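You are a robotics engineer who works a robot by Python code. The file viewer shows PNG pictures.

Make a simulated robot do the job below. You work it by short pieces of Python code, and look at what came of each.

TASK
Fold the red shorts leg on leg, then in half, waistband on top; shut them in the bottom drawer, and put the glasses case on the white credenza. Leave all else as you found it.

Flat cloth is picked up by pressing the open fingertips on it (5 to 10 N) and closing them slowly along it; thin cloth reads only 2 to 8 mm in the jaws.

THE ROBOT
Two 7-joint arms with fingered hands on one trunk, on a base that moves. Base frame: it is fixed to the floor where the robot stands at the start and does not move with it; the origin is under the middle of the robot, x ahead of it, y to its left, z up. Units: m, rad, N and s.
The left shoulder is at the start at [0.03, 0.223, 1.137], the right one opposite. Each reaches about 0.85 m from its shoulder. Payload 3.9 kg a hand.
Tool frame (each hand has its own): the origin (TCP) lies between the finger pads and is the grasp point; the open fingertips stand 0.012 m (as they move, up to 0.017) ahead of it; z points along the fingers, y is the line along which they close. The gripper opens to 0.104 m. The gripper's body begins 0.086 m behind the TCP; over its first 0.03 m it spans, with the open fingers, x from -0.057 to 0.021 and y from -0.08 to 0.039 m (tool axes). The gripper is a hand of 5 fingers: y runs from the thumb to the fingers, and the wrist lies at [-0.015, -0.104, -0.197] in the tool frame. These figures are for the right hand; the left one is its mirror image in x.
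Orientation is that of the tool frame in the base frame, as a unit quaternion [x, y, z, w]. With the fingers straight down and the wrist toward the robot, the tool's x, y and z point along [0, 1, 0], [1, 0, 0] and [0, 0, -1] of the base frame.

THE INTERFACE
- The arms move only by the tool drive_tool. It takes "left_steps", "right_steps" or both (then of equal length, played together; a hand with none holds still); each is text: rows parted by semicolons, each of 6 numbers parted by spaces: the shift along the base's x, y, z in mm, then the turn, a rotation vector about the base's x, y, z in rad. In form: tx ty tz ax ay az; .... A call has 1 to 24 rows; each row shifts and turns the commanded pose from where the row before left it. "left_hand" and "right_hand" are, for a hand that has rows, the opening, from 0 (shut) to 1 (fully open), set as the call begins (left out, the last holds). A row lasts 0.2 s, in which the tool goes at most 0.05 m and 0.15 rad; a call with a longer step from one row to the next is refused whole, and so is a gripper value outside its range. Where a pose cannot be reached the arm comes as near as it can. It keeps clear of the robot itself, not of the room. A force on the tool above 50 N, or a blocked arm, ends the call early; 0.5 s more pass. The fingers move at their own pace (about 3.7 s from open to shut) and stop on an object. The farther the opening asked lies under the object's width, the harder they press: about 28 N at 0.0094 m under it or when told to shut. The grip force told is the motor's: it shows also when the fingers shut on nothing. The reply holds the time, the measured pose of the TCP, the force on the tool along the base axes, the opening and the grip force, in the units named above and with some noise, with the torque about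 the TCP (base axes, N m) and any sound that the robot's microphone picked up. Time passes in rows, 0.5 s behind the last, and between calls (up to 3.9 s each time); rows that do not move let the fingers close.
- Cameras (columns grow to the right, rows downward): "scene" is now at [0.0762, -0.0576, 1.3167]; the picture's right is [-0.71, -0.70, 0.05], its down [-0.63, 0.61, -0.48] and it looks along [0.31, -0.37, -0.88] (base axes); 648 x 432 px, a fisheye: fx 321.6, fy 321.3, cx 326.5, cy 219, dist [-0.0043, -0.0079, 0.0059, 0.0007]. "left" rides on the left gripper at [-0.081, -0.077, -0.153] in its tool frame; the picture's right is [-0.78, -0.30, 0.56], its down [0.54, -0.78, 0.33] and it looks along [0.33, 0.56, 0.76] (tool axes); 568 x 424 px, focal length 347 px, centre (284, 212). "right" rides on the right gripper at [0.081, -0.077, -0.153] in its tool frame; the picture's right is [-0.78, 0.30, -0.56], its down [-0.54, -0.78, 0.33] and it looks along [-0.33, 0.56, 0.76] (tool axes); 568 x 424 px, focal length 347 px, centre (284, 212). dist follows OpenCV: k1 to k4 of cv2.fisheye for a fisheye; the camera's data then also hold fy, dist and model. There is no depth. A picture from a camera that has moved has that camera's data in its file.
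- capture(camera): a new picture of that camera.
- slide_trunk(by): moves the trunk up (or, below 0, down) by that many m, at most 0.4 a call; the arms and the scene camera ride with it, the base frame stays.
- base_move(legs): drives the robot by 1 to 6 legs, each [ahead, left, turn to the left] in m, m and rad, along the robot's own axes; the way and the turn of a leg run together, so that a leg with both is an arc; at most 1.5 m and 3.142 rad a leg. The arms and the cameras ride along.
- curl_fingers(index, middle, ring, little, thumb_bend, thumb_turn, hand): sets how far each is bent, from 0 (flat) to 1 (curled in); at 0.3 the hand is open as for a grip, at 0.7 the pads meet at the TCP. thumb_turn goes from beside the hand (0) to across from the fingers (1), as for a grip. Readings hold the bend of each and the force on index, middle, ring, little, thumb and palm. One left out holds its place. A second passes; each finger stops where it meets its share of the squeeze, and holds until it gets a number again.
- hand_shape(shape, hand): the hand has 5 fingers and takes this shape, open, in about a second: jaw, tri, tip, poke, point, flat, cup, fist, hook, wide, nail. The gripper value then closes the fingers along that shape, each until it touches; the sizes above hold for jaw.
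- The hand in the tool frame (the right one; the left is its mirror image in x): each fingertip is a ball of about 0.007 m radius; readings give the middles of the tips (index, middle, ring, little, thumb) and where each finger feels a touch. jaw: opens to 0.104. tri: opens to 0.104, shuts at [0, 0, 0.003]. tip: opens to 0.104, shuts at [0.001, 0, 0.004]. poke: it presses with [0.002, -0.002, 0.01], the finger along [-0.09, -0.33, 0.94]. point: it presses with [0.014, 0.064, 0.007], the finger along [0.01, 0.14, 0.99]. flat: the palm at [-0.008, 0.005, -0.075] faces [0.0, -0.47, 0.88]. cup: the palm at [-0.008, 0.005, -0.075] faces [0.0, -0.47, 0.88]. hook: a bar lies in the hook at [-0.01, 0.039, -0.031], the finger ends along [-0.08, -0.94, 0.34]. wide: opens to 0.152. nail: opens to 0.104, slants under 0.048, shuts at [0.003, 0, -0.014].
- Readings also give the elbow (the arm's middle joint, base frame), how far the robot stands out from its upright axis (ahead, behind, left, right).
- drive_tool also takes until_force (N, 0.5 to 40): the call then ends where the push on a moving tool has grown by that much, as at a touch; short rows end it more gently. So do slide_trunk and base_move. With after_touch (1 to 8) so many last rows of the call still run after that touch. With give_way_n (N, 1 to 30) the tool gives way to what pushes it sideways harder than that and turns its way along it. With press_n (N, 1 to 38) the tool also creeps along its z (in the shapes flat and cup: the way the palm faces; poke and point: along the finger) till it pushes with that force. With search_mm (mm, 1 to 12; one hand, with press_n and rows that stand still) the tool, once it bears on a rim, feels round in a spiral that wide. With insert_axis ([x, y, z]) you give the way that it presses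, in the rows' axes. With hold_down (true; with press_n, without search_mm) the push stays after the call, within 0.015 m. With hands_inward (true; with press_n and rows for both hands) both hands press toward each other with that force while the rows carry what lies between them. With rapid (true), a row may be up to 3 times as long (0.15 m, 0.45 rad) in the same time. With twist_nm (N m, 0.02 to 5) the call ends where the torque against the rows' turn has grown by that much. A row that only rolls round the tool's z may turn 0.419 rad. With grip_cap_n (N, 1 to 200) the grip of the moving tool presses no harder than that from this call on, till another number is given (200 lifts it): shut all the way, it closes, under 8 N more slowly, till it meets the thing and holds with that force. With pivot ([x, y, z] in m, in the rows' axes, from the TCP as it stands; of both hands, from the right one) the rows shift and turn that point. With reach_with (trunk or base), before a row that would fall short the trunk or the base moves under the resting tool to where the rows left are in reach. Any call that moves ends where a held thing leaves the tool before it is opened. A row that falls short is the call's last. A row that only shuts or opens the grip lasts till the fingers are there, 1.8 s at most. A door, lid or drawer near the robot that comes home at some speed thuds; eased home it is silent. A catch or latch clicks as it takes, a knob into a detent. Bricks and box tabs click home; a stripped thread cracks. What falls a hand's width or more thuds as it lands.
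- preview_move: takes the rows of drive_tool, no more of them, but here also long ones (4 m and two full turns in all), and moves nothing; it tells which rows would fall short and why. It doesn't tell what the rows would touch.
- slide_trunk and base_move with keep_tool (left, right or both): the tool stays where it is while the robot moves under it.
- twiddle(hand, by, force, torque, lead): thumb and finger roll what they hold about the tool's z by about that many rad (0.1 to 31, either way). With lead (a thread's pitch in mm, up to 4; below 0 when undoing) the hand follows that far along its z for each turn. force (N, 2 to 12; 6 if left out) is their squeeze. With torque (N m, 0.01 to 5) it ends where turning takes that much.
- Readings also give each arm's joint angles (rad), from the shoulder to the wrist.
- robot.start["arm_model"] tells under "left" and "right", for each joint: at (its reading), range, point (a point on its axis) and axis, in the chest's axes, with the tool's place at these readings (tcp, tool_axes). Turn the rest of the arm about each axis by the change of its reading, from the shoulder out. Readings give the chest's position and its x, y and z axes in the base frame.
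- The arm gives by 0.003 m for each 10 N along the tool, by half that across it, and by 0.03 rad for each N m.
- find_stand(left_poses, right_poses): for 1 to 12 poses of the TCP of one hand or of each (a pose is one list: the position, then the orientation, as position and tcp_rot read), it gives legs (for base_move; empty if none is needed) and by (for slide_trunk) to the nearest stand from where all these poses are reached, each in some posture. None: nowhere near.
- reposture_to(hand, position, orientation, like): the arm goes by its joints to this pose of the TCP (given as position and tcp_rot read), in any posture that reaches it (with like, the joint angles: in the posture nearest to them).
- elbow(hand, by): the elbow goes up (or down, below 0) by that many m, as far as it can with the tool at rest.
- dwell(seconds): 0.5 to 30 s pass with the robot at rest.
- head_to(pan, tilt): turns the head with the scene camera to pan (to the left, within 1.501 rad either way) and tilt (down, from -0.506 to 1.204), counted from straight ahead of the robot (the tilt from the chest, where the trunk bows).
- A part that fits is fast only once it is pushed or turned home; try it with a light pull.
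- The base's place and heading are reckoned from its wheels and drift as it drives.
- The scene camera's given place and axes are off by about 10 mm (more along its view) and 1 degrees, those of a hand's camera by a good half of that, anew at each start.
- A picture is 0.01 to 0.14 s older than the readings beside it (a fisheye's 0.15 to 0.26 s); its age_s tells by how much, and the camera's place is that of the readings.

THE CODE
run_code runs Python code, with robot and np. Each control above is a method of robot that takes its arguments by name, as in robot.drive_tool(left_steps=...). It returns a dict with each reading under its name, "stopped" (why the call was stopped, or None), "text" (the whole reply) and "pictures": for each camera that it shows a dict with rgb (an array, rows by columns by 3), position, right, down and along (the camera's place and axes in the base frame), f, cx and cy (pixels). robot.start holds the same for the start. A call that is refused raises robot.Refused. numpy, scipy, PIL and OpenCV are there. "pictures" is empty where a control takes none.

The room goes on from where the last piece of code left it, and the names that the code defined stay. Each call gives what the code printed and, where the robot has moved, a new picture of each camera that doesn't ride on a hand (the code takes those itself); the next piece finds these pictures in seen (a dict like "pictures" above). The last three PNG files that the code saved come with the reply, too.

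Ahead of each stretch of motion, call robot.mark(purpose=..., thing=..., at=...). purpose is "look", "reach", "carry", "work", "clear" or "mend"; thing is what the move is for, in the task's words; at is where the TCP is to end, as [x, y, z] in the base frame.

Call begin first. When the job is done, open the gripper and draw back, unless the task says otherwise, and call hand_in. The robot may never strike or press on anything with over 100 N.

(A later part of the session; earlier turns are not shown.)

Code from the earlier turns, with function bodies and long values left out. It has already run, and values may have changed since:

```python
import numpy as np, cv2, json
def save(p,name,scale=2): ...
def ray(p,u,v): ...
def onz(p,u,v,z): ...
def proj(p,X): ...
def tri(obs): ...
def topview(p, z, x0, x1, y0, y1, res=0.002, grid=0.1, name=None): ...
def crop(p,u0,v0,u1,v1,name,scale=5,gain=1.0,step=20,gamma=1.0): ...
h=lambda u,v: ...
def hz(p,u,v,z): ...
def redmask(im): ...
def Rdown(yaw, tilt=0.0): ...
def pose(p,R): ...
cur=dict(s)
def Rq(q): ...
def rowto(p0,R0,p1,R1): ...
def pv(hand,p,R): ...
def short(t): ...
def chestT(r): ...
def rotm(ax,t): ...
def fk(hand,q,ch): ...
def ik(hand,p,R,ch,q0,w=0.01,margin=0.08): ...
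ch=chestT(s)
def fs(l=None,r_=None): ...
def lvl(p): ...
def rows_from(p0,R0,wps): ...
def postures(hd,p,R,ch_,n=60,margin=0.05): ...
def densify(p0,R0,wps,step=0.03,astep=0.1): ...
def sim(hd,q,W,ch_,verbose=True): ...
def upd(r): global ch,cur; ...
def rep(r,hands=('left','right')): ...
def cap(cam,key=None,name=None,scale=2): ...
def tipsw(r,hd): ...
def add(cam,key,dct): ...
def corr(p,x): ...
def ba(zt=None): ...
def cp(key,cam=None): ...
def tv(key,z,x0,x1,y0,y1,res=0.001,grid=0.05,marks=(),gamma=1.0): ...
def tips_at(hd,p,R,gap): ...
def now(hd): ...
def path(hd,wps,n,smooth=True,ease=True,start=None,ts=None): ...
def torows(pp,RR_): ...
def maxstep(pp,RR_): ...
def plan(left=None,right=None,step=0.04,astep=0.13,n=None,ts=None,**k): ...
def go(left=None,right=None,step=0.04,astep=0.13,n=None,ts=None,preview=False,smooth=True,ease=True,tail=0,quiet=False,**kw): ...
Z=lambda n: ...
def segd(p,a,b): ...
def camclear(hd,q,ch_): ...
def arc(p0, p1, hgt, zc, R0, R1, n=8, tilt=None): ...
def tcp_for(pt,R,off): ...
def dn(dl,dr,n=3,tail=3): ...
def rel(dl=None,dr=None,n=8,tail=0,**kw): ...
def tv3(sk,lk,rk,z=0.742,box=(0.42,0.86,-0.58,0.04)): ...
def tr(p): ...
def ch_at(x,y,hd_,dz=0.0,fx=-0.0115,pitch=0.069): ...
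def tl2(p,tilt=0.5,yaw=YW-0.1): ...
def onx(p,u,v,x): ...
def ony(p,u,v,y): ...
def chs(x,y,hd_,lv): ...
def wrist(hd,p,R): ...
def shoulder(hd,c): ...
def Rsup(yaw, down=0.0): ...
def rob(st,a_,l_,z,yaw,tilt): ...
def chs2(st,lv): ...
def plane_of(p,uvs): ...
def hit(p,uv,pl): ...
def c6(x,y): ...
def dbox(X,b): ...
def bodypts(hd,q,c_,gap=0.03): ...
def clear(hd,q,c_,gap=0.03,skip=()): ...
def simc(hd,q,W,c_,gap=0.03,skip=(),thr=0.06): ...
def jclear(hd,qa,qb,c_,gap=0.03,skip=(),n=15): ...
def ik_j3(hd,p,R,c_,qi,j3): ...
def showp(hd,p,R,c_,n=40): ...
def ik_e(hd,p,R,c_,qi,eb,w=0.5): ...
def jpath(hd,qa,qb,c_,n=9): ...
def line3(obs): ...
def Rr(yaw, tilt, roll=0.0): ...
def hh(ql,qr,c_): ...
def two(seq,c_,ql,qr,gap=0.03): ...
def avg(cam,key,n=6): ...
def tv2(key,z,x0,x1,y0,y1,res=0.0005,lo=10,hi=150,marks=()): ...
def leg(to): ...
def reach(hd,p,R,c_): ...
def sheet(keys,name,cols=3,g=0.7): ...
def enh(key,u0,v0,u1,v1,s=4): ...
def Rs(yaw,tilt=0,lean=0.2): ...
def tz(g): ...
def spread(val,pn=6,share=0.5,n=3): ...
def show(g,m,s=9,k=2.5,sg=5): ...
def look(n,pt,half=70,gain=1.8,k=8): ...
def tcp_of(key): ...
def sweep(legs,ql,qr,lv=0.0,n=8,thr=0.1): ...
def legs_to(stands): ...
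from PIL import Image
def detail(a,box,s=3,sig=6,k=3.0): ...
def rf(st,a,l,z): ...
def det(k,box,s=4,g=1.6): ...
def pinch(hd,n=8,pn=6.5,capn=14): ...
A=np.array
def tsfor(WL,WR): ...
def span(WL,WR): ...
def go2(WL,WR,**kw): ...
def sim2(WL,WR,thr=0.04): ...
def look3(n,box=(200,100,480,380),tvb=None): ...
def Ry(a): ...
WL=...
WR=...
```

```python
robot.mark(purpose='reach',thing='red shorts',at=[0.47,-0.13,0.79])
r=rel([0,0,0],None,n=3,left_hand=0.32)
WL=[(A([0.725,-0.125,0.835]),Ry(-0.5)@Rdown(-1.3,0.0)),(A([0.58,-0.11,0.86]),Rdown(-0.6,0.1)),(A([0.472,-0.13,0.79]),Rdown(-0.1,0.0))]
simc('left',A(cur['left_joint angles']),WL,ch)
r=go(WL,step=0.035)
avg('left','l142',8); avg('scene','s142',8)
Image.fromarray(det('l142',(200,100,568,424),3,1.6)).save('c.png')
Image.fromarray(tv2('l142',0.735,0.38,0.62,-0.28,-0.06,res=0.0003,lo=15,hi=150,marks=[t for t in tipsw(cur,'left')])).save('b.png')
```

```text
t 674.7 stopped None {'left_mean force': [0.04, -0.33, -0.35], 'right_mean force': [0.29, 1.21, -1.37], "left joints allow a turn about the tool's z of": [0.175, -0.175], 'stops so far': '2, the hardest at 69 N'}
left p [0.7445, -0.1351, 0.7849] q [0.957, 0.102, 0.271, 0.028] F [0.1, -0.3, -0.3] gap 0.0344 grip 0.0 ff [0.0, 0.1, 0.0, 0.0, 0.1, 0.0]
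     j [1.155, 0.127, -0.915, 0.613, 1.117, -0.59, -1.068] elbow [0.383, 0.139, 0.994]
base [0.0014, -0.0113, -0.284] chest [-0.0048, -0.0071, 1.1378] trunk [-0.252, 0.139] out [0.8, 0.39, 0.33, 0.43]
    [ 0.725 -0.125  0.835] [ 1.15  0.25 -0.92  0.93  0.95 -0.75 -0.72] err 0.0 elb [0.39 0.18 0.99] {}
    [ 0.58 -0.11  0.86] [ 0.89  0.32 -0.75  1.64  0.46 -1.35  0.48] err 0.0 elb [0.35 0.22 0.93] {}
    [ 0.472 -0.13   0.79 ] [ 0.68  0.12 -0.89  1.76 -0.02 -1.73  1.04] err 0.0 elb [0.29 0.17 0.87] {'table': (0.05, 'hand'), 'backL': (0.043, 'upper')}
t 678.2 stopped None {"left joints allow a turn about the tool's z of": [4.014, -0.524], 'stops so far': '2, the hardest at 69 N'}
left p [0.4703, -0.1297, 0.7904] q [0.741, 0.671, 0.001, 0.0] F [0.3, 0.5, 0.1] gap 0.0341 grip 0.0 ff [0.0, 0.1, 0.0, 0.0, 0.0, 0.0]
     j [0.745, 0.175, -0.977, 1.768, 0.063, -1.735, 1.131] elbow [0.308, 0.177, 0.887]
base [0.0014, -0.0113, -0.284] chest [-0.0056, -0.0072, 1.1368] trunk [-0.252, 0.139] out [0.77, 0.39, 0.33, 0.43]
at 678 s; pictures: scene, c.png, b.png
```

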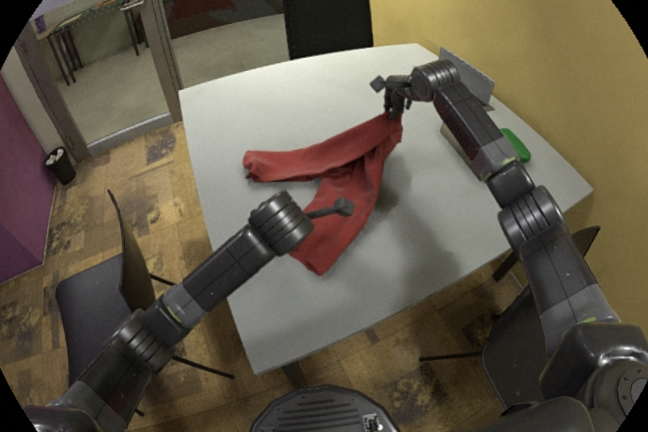

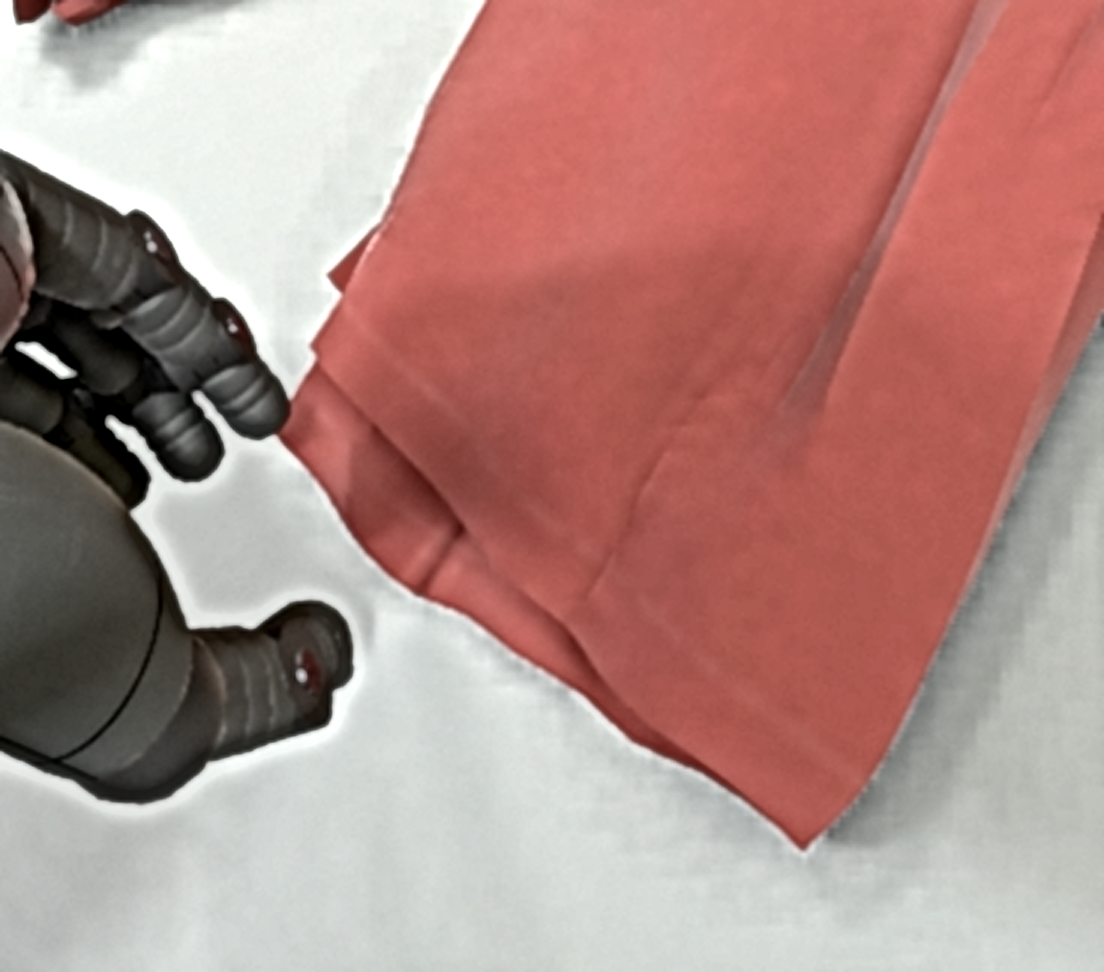

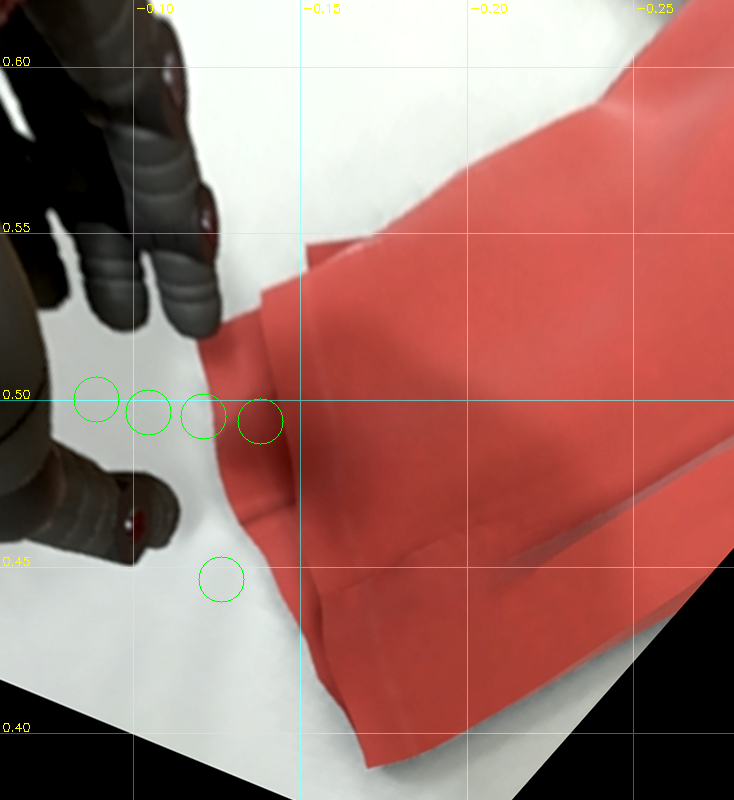

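```python
for yw in(0.2,0.3,0.4):
    W=[(A([0.466,-0.139,0.765]),Rdown(yw,0.04)),(A([0.466,-0.139,0.742]),Rdown(yw,0.04))]
    simc('left',A(cur['left_joint angles']),W,ch)
go(W,preview=True)
print(cur['left_fingertips'])
```

```text
[ 0.466 -0.139  0.765] [ 0.71  0.05 -1.01  1.61 -0.13 -1.84  1.38] err 0.0 elb [0.29 0.14 0.88] {'table': (0.024, 'hand'), 'backL': (0.045, 'upper')}
    [ 0.466 -0.139  0.742] [ 0.69  0.05 -1.03  1.57 -0.14 -1.78  1.4 ] err 0.0 elb [0.28 0.14 0.87] {'table': (0.001, 'hand'), 'backL': (0.053, 'upper')}
    [ 0.466 -0.139  0.765] [ 0.71  0.01 -1.    1.57 -0.16 -1.89  1.44] err 0.0 elb [0.29 0.13 0.88] {'table': (0.024, 'hand'), 'backL': (0.045, 'upper')}
    [ 0.466 -0.139  0.742] [ 0.69  0.01 -1.02  1.53 -0.17 -1.83  1.47] err 0.0 elb [0.28 0.13 0.87] {'table': (0.001, 'hand'), 'backL': (0.056, 'upper')}
    [ 0.466 -0.139  0.765] [ 0.72 -0.03 -0.99  1.52 -0.19 -1.93  1.5 ] err 0.0 elb [0.29 0.11 0.88] {'table': (0.024, 'hand'), 'backL': (0.045, 'upper')}
    [ 0.466 -0.139  0.742] [ 0.69 -0.03 -1.    1.48 -0.2  -1.88  1.53] err 0.0 elb [0.28 0.12 0.87] {'table': (0.001, 'hand')}
6 rows: ['every row is in reach']
[[-0.0059, 0.0241, 0.0042], [0.0113, 0.024, 0.0038], [0.0277, 0.0236, 0.0001], [0.0436, 0.0257, -0.0119], [0.0009, -0.0242, 0.0031]]
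at 678 s; pictures: scene
```

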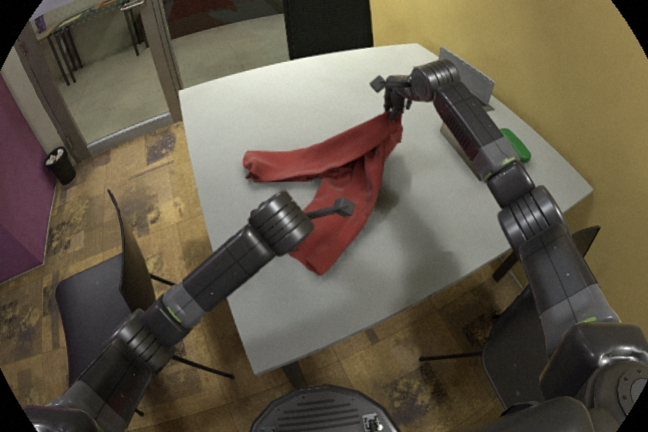

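```python
robot.mark(purpose='reach',thing='red shorts',at=[0.467,-0.139,0.743])
r=go([(A([0.467,-0.135,0.768]),Rdown(0.22,0.02)),(A([0.467,-0.138,0.751]),Rdown(0.3,0.02))],left_hand=0.24,step=0.015,quiet=True)
r=rel([0,-1,-12],None,n=3,until_force=3)
avg('left','l143',6)
Image.fromarray(det('l143',(230,190,430,380),6,1.8)).save('c.png')
```

```text
t 681.7 stopped stopped in row 3 (left hand): the force on the tool changed by as much as was asked; the commanded pose now lies on the row's line, as far along as the tool got {"left joints allow a turn about the tool's z of": [3.665, -0.524], 'stops so far': '2, the hardest at 69 N', 'stopped in row 3 (left hand)': "the force on the tool changed by as much as was asked; the commanded pose now lies on the row's line, as far along as the tool got"}
left p [0.4689, -0.1387, 0.7434] q [0.595, 0.804, 0.009, 0.005] F [0.1, 0.3, 1.6] gap 0.0245 grip 0.1 ff [0.0, 0.0, 0.0, 0.0, 0.0, 0.1]
     j [0.696, 0.019, -1.0, 1.531, -0.147, -1.827, 1.452] elbow [0.283, 0.131, 0.875]
base [0.0014, -0.0113, -0.284] chest [-0.0057, -0.0075, 1.1367] trunk [-0.252, 0.139] out [0.77, 0.39, 0.29, 0.43]
at 682 s; pictures: scene, c.png
```

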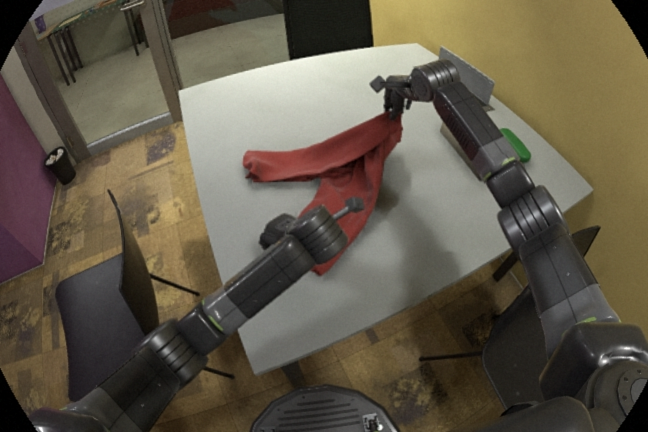

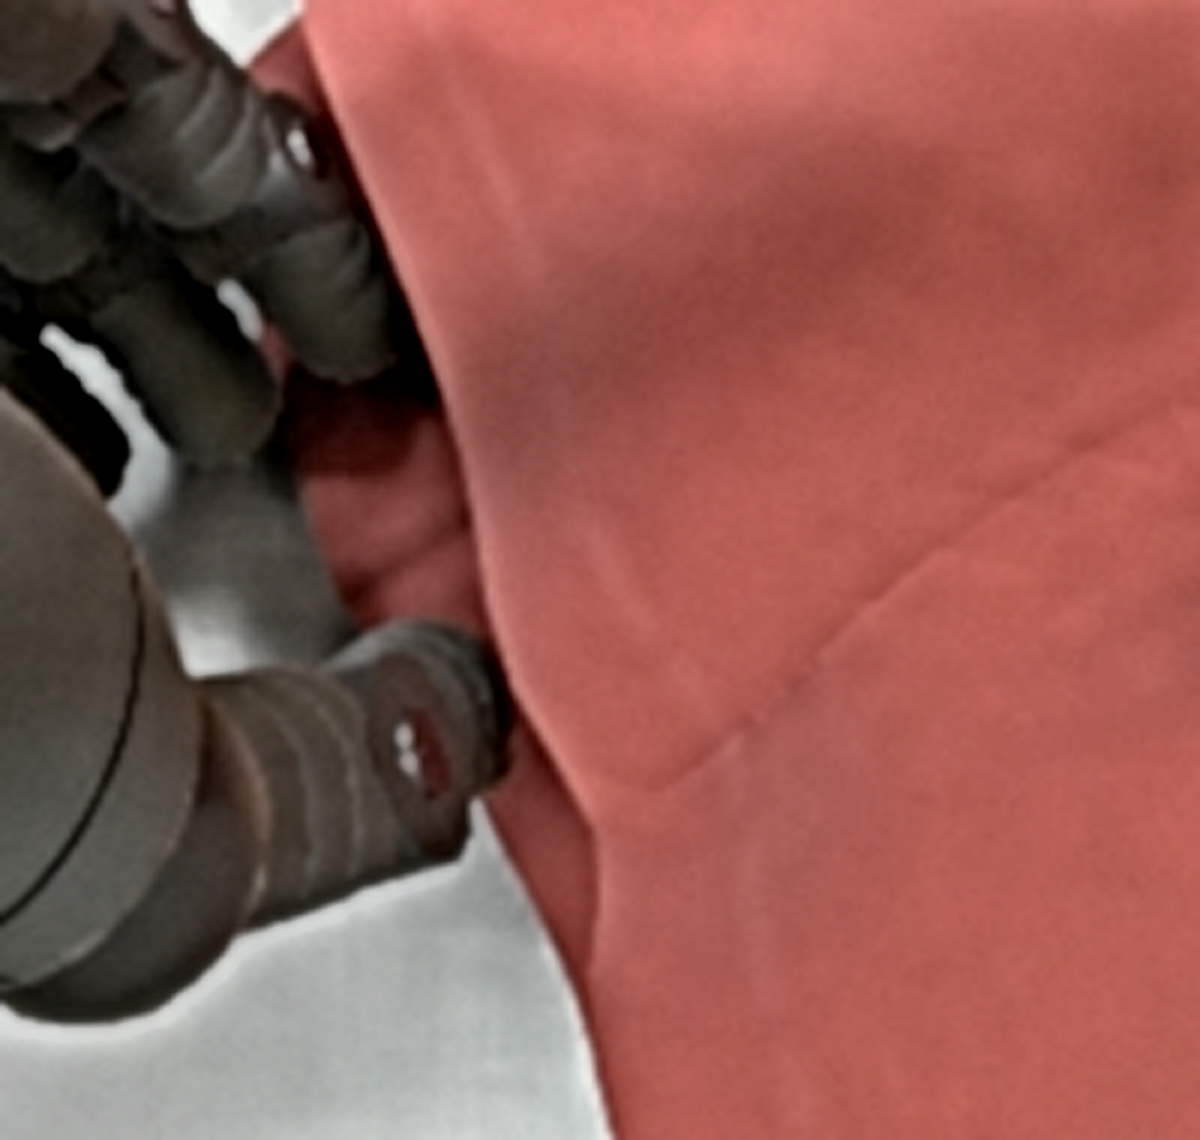

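```python
r=rel([0,0,0],None,n=2,press_n=6.5)
r=pinch('left',n=6,pn=6.5)
robot.mark(purpose='mend',thing='red shorts',at=[0.46,-0.135,0.86])
r=go([(A([0.467,-0.139,0.775]),Rdown(0.25,0.05)),(A([0.46,-0.135,0.86]),Rdown(-0.05,0.2))],step=0.018)
avg('left','l144',6); avg('scene','s144',6)
Image.fromarray(det('l144',(168,0,568,424),3,1.5)).save('c.png')
```

```text
t 682.5 stopped None {'left_mean force': [-0.14, 0.12, 3.78], 'right_mean force': [0.29, 1.18, -1.55], "left joints allow a turn about the tool's z of": [3.665, -0.524], 'stops so far': '2, the hardest at 69 N'}
left p [0.4691, -0.1387, 0.7428] q [0.593, 0.805, 0.01, 0.007] F [-0.8, 0.0, 6.7] gap 0.0251 grip 0.1 ff [0.0, 0.0, 0.0, 0.0, 0.1, 0.1]
     j [0.695, 0.017, -1.0, 1.525, -0.152, -1.826, 1.457] elbow [0.282, 0.13, 0.875]
base [0.0014, -0.0114, -0.284] chest [-0.0064, -0.0073, 1.1368] trunk [-0.252, 0.139] out [0.77, 0.39, 0.29, 0.43]
t 685.2 stopped None {'left_mean force': [0.1, 0.52, 5.86], 'right_mean force': [0.29, 1.15, -1.55], "left joints allow a turn about the tool's z of": [3.665, -0.524], 'stops so far': '2, the hardest at 69 N'}
left p [0.4691, -0.1385, 0.7426] q [0.591, 0.806, 0.01, 0.007] F [-0.2, 1.1, 6.9] gap 0.0 grip 14.3 ff [0.0, 0.0, 0.1, 0.0, 0.1, 0.1]
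     j [0.693, 0.016, -0.998, 1.524, -0.154, -1.827, 1.459] elbow [0.282, 0.13, 0.875]
base [0.0014, -0.0113, -0.284] chest [-0.0064, -0.0071, 1.1368] trunk [-0.252, 0.139] out [0.77, 0.39, 0.29, 0.43]
t 687.5 stopped None {"left joints allow a turn about the tool's z of": [4.538, -0.175], 'stops so far': '2, the hardest at 69 N'}
left p [0.4596, -0.1351, 0.857] q [0.722, 0.685, 0.068, 0.07] F [0.4, -0.1, -0.7] gap 0.0 grip 14.4 ff [0.1, 0.0, 0.0, 0.0, 0.0, 0.0]
     j [0.81, 0.141, -1.052, 1.918, -0.099, -1.899, 1.187] elbow [0.32, 0.161, 0.899]
base [0.0014, -0.0113, -0.284] chest [-0.0055, -0.0073, 1.1366] trunk [-0.252, 0.139] out [0.77, 0.39, 0.32, 0.43]
at 688 s; pictures: scene, c.png
```

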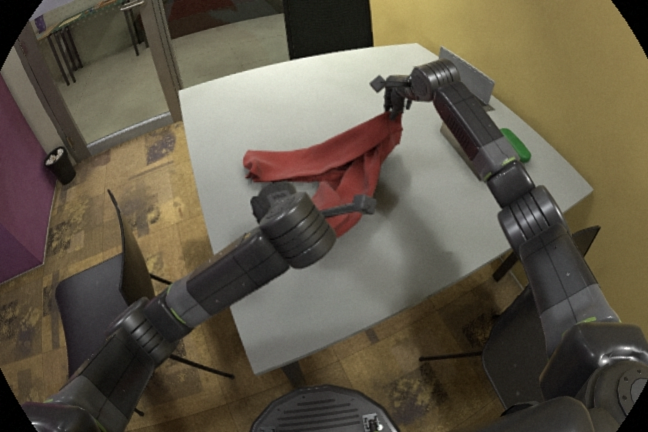

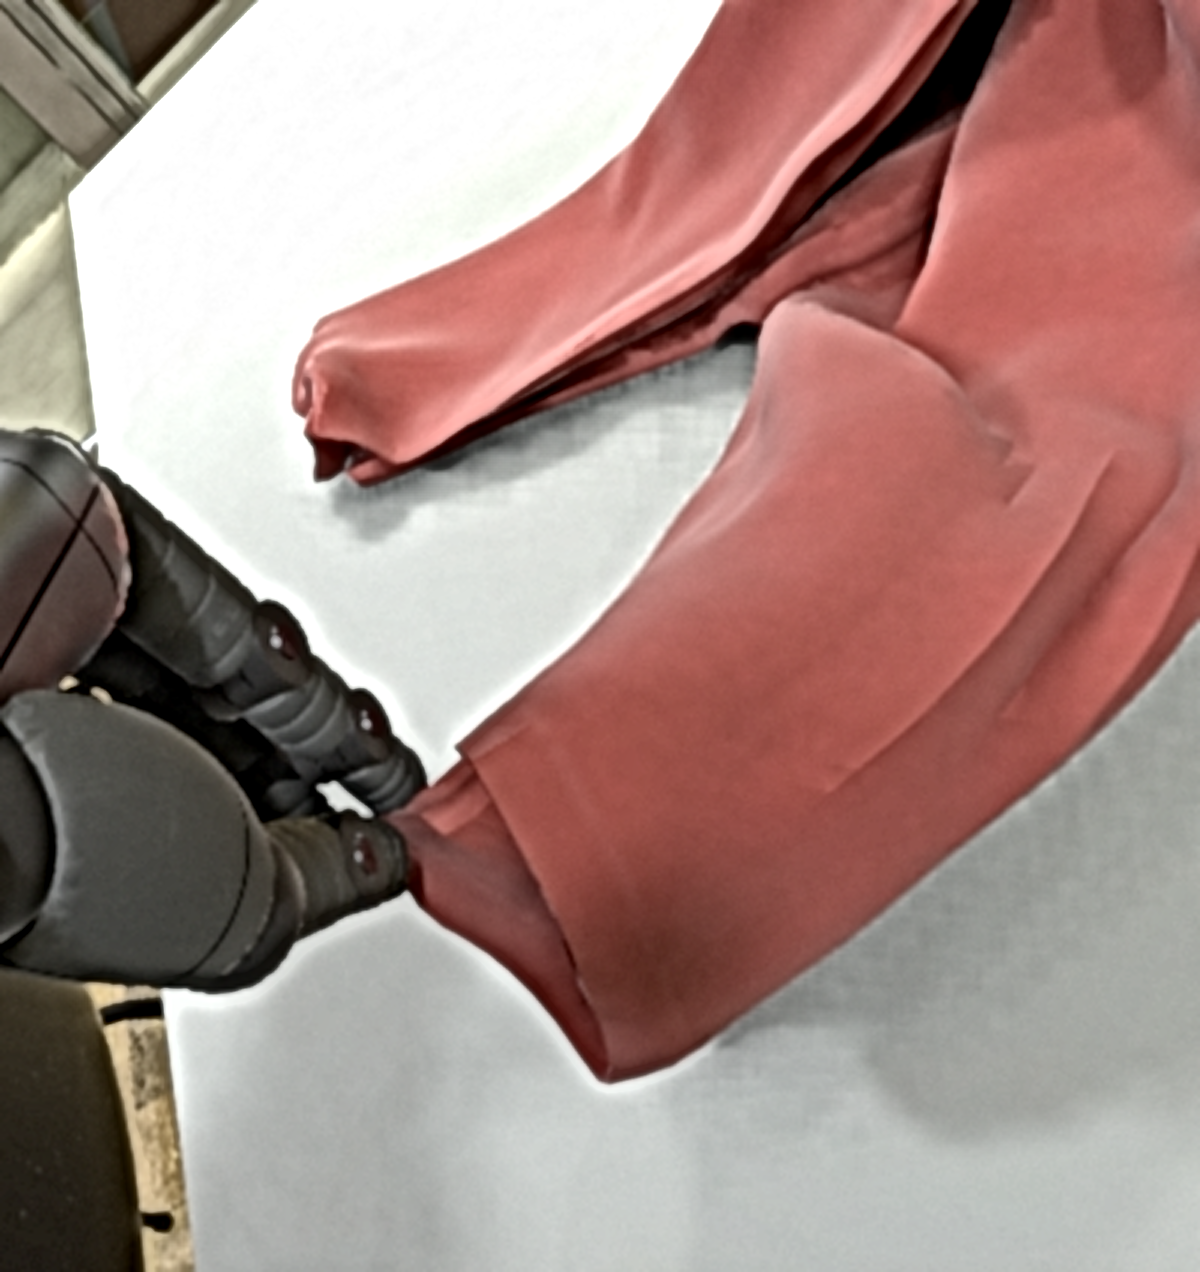

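```python
WL=[(A([0.50,-0.105,0.96]),Rdown(-0.45,0.2)),(A([0.55,-0.08,1.05]),Rdown(-0.7,0.15))]
WR=[(A([0.625,-0.465,0.92]),Rdown(-0.25,0.2)),(A([0.61,-0.468,0.93]),Rdown(-0.25,0.18))]
sim2(WL,WR)
robot.mark(purpose='mend',thing='red shorts',at=[0.55,-0.08,1.05])
r=go2(WL,WR,step=0.025)
avg('left','l145',6); avg('scene','s145',10)
Image.fromarray(det('l145',(168,0,568,424),3,1.5)).save('c.png')
Image.fromarray(det('s145',(180,40,480,320),4,1.4)).save('a.png')
```

```text
span 0.377 0.411 0.411
 L
    [ 0.5   -0.105  0.96 ] [ 0.97  0.32 -0.8   2.04  0.35 -1.75  0.8 ] err 0.0 elb [0.37 0.21 0.95] {}
    [ 0.55 -0.08  1.05] [ 1.19  0.36 -0.6   1.83  0.75 -1.71  0.44] err 0.0 elb [0.4  0.22 1.01] {}
 R
    [ 0.625 -0.465  0.92 ] [ 1.17  0.48 -0.71  1.1   0.64 -1.06  0.32] err 0.0 elb [ 0.19 -0.44  1.01] {}
    [ 0.61  -0.468  0.93 ] [ 1.17  0.52 -0.7   1.17  0.66 -1.12  0.32] err 0.0 elb [ 0.18 -0.45  1.02] {}
span 0.377 0.411 0.411
t 690.9 stopped None {"left joints allow a turn about the tool's z of": [2.443, -2.967], "right joints allow a turn about the tool's z of": [1.571, -1.047], 'stops so far': '2, the hardest at 69 N'}
left p [0.5505, -0.0797, 1.0504] q [0.904, 0.421, 0.033, 0.069] F [0.0, -0.2, -1.3] gap 0.0 grip 14.2 ff [0.0, 0.0, 0.1, 0.0, 0.1, 0.0]
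     j [1.187, 0.374, -0.6, 1.838, 0.756, -1.705, 0.445] elbow [0.398, 0.222, 1.0131]
right p [0.6101, -0.4673, 0.9301] q [0.787, 0.61, 0.056, 0.071] F [0.7, 1.6, -1.5] gap 0.0 grip 13.7 ff [0.0, 0.0, 0.1, 0.1, 0.0, 0.0]
     j [1.168, 0.515, -0.693, 1.175, 0.653, -1.131, 0.332] elbow [0.181, -0.45, 1.015]
base [0.0014, -0.0113, -0.284] chest [-0.0049, -0.0069, 1.1365] trunk [-0.252, 0.139] out [0.75, 0.39, 0.4, 0.45]
at 691 s; pictures: scene, c.png, a.png
```

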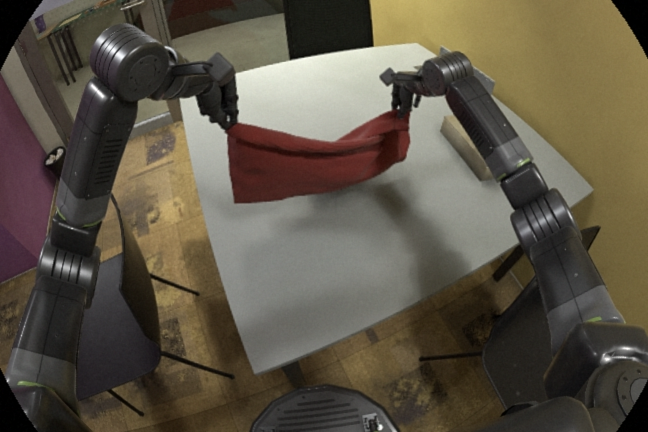

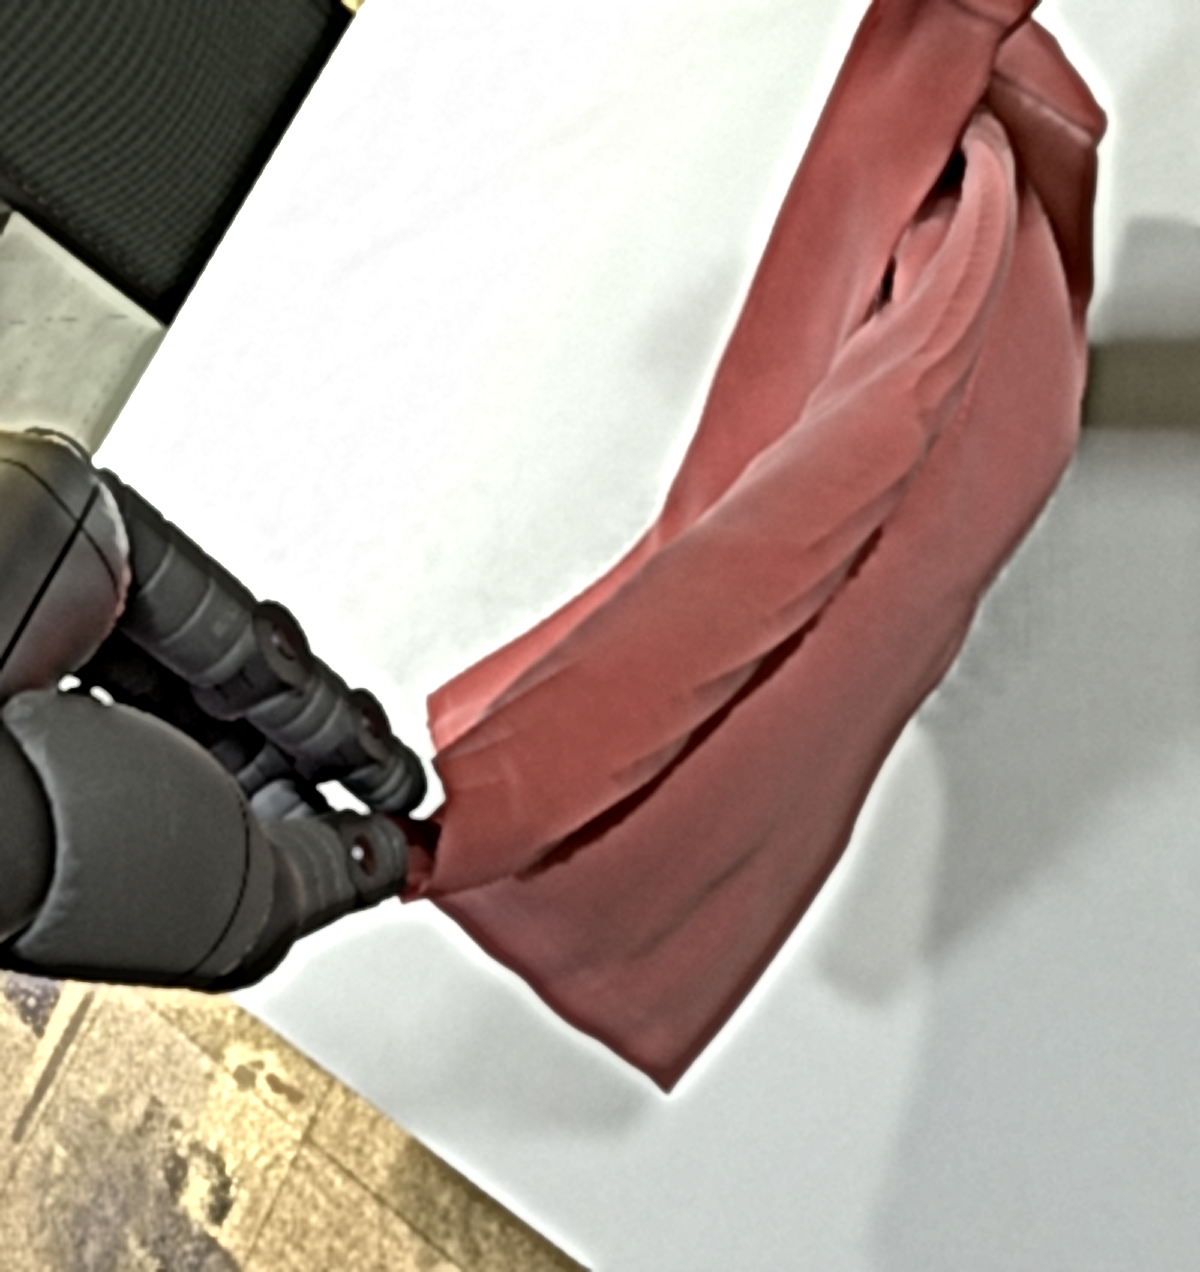

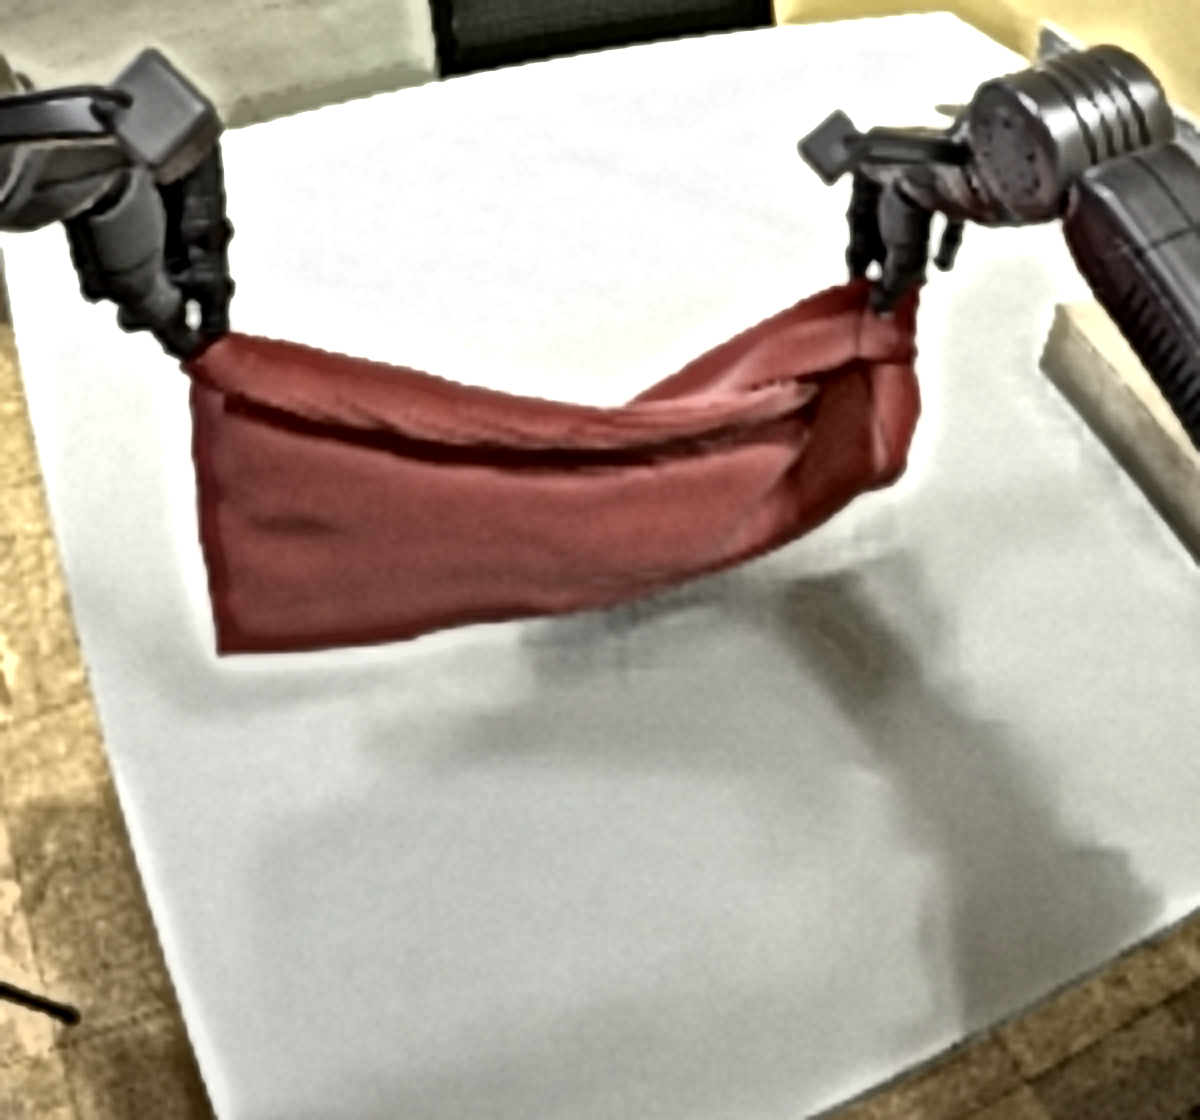

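```python
WL=[(A([0.585,-0.065,1.04]),Rdown(-0.7,0.12)),(A([0.545,-0.062,0.985]),Rdown(-0.65,0.1)),(A([0.44,-0.06,0.91]),Rdown(-0.6,0.05)),(A([0.345,-0.06,0.825]),Rdown(-0.5,0.0)),(A([0.30,-0.06,0.785]),Rdown(-0.45,0.0))]
WR=[(A([0.615,-0.474,0.93]),Rdown(-0.25,0.16)),(A([0.60,-0.48,0.915]),Rdown(-0.25,0.12)),(A([0.53,-0.478,0.875]),Rdown(-0.2,0.06)),(A([0.46,-0.475,0.82]),Rdown(-0.15,0.0)),(A([0.43,-0.47,0.79]),Rdown(-0.12,0.0))]
sim2(WL,WR)
go(WL,WR,ts=tsfor(WL,WR),preview=True)
```

```text
span 0.41 0.431 0.43
 L
    [ 0.585 -0.065  1.04 ] [ 1.2   0.39 -0.59  1.71  0.78 -1.65  0.35] err 0.0 elb [0.4  0.23 1.02] {}
    [ 0.545 -0.062  0.985] [ 1.05  0.42 -0.63  1.9   0.69 -1.66  0.48] err 0.0 elb [0.38 0.24 0.98] {}
    [ 0.44 -0.06  0.91] [ 0.82  0.44 -0.76  2.22  0.51 -1.77  0.72] err 0.0 elb [0.34 0.26 0.92] {}
    [ 0.345 -0.06   0.825] [ 0.58  0.41 -1.01  2.36  0.17 -1.82  0.94] err 0.0 elb [0.28 0.26 0.87] {}
    [ 0.3   -0.06   0.785] [ 0.46  0.4  -1.16  2.37 -0.05 -1.81  1.04] err 0.0 elb [0.25 0.27 0.85] {}
 R
    [ 0.615 -0.474  0.93 ] [ 1.2   0.5  -0.69  1.1   0.68 -1.12  0.28] err 0.0 elb [ 0.19 -0.45  1.02] {}
    [ 0.6   -0.48   0.915] [ 1.17  0.53 -0.69  1.12  0.7  -1.15  0.28] err 0.0 elb [ 0.18 -0.45  1.02] {}
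    [ 0.53  -0.478  0.875] [ 0.98  0.69 -0.66  1.4   0.78 -1.19  0.31] err 0.0 elb [ 0.12 -0.48  0.99] {}
    [ 0.46  -0.475  0.82 ] [ 0.77  0.84 -0.64  1.59  0.84 -1.14  0.32] err 0.0 elb [ 0.06 -0.5   0.97] {}
    [ 0.43 -0.47  0.79] [ 0.65  0.91 -0.63  1.67  0.84 -1.06  0.33] err 0.0 elb [ 0.02 -0.51  0.97] {}
14 rows: ['every row is in reach']
at 691 s; pictures: scene
```

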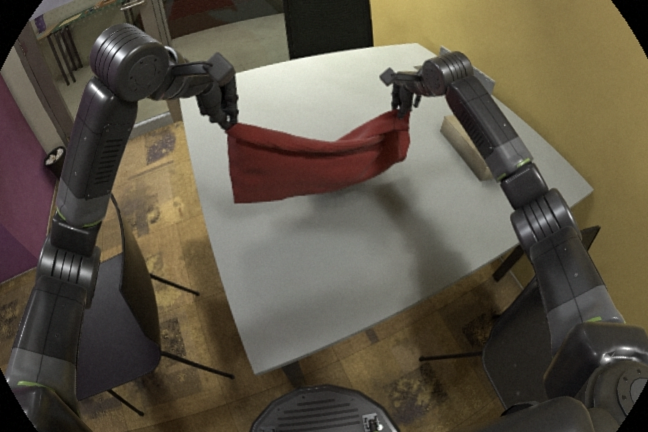

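```python
robot.mark(purpose='work',thing='red shorts',at=[0.30,-0.06,0.785])
r=go2(WL,WR,step=0.022)
look3(146,(200,120,480,380))
```

```text
span 0.41 0.431 0.43
t 698.0 stopped None {"left joints allow a turn about the tool's z of": [4.887, -0.698], "right joints allow a turn about the tool's z of": [3.142, -2.094], 'stops so far': '2, the hardest at 69 N'}
left p [0.2999, -0.0597, 0.7854] q [0.848, 0.53, -0.001, 0.0] F [0.5, -0.1, -0.3] gap 0.0 grip 13.7 ff [0.0, 0.1, 0.0, 0.0, 0.1, 0.1]
     j [0.459, 0.414, -1.152, 2.372, -0.031, -1.799, 1.042] elbow [0.245, 0.273, 0.853]
right p [0.4298, -0.4701, 0.7902] q [0.748, 0.663, 0.001, 0.0] F [0.8, 1.0, -0.2] gap 0.0 grip 14.7 ff [0.1, 0.0, 0.0, 0.0, 0.0, 0.1]
     j [0.656, 0.899, -0.63, 1.667, 0.829, -1.063, 0.335] elbow [0.024, -0.506, 0.965]
base [0.0014, -0.0113, -0.284] chest [-0.0074, -0.0069, 1.1365] trunk [-0.252, 0.139] out [0.59, 0.39, 0.41, 0.55]
at 698 s; pictures: scene, a.png, c.png
```

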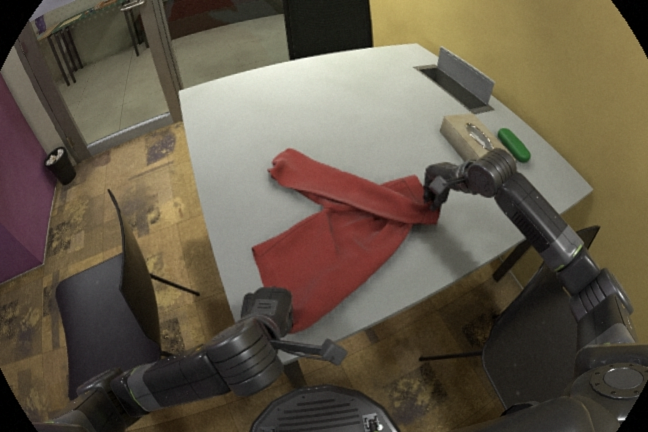

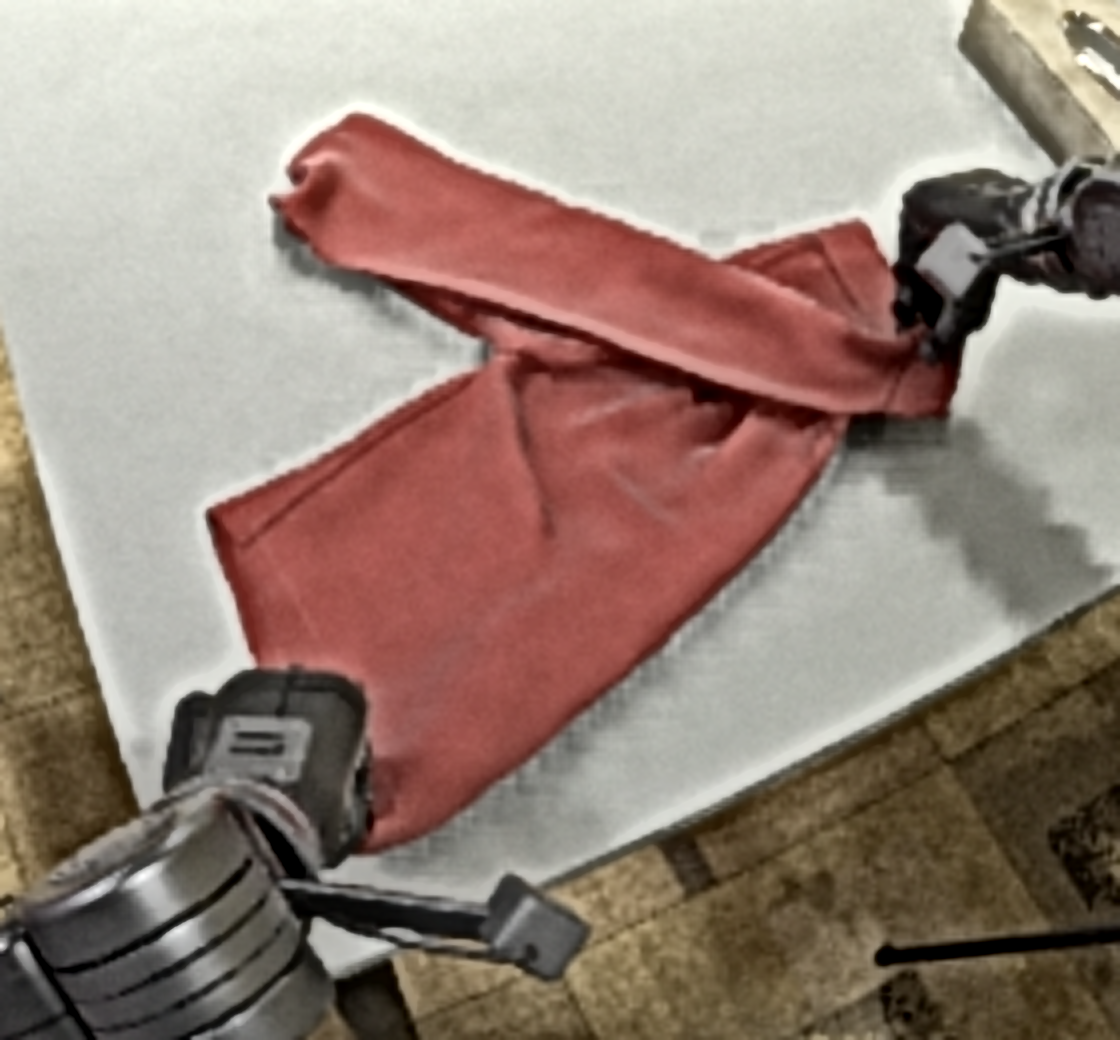

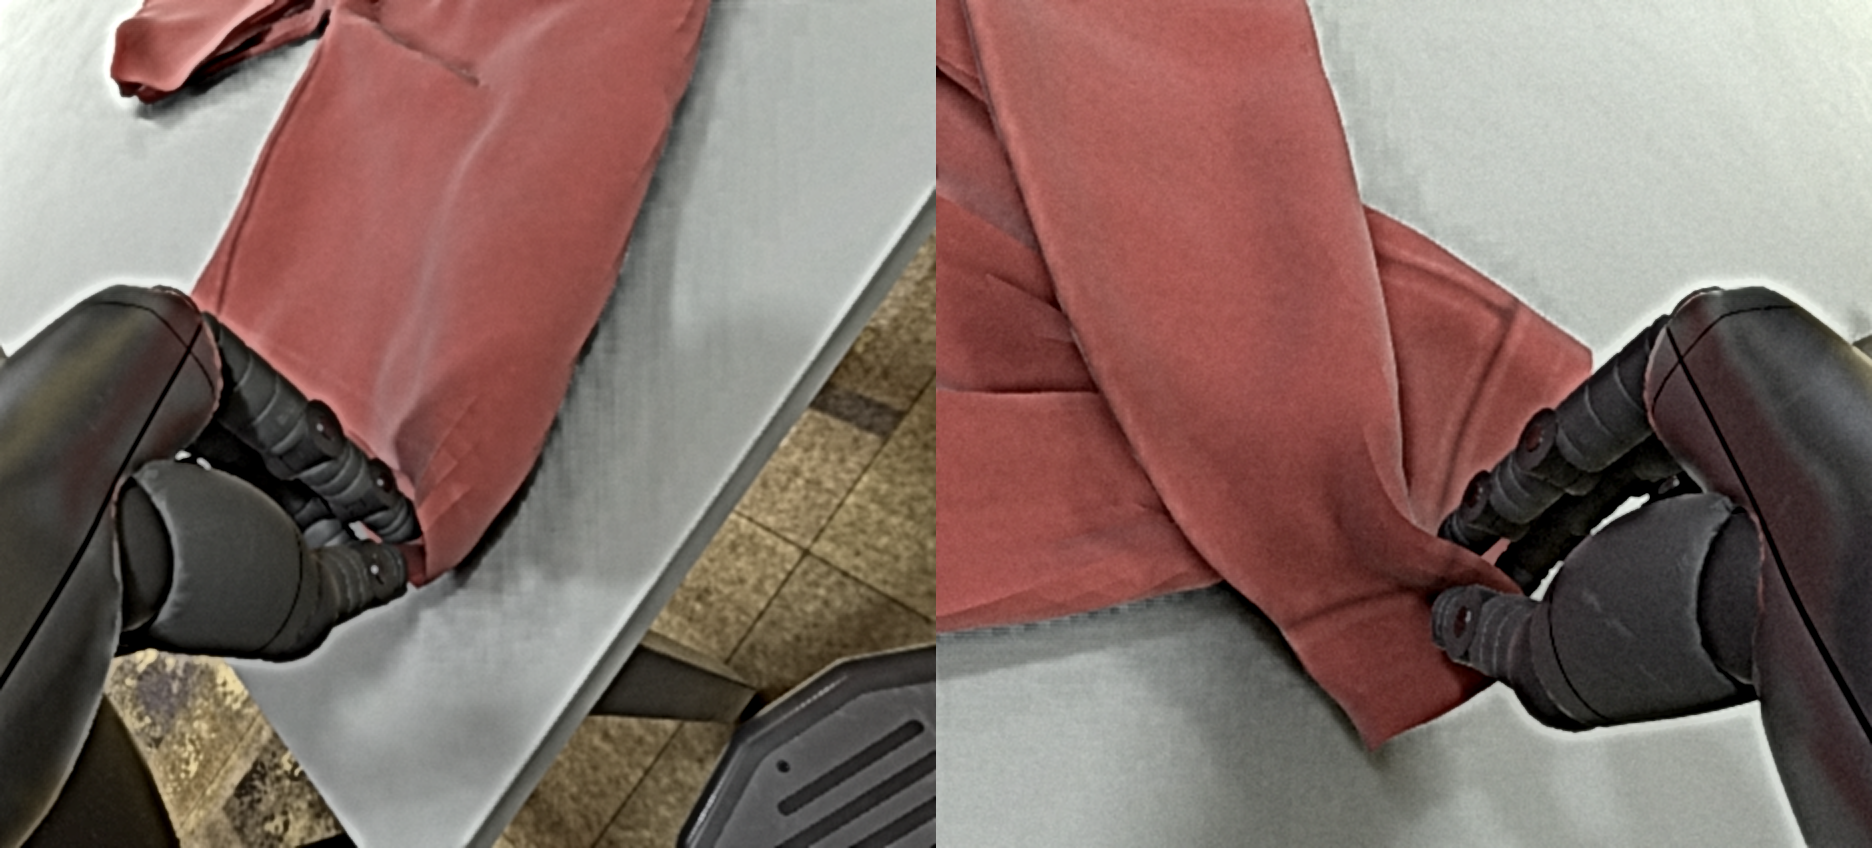

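```python
avg('scene','s146',16)
Image.fromarray(np.hstack([tv2('s146',0.742,0.22,0.80,-0.56,0.02,res=0.0007,lo=10,hi=150),tv2('l146',0.745,0.22,0.80,-0.56,0.02,res=0.0007,lo=10,hi=150)])).save('a.png')
```

```text
at 698 s; pictures: a.png
```

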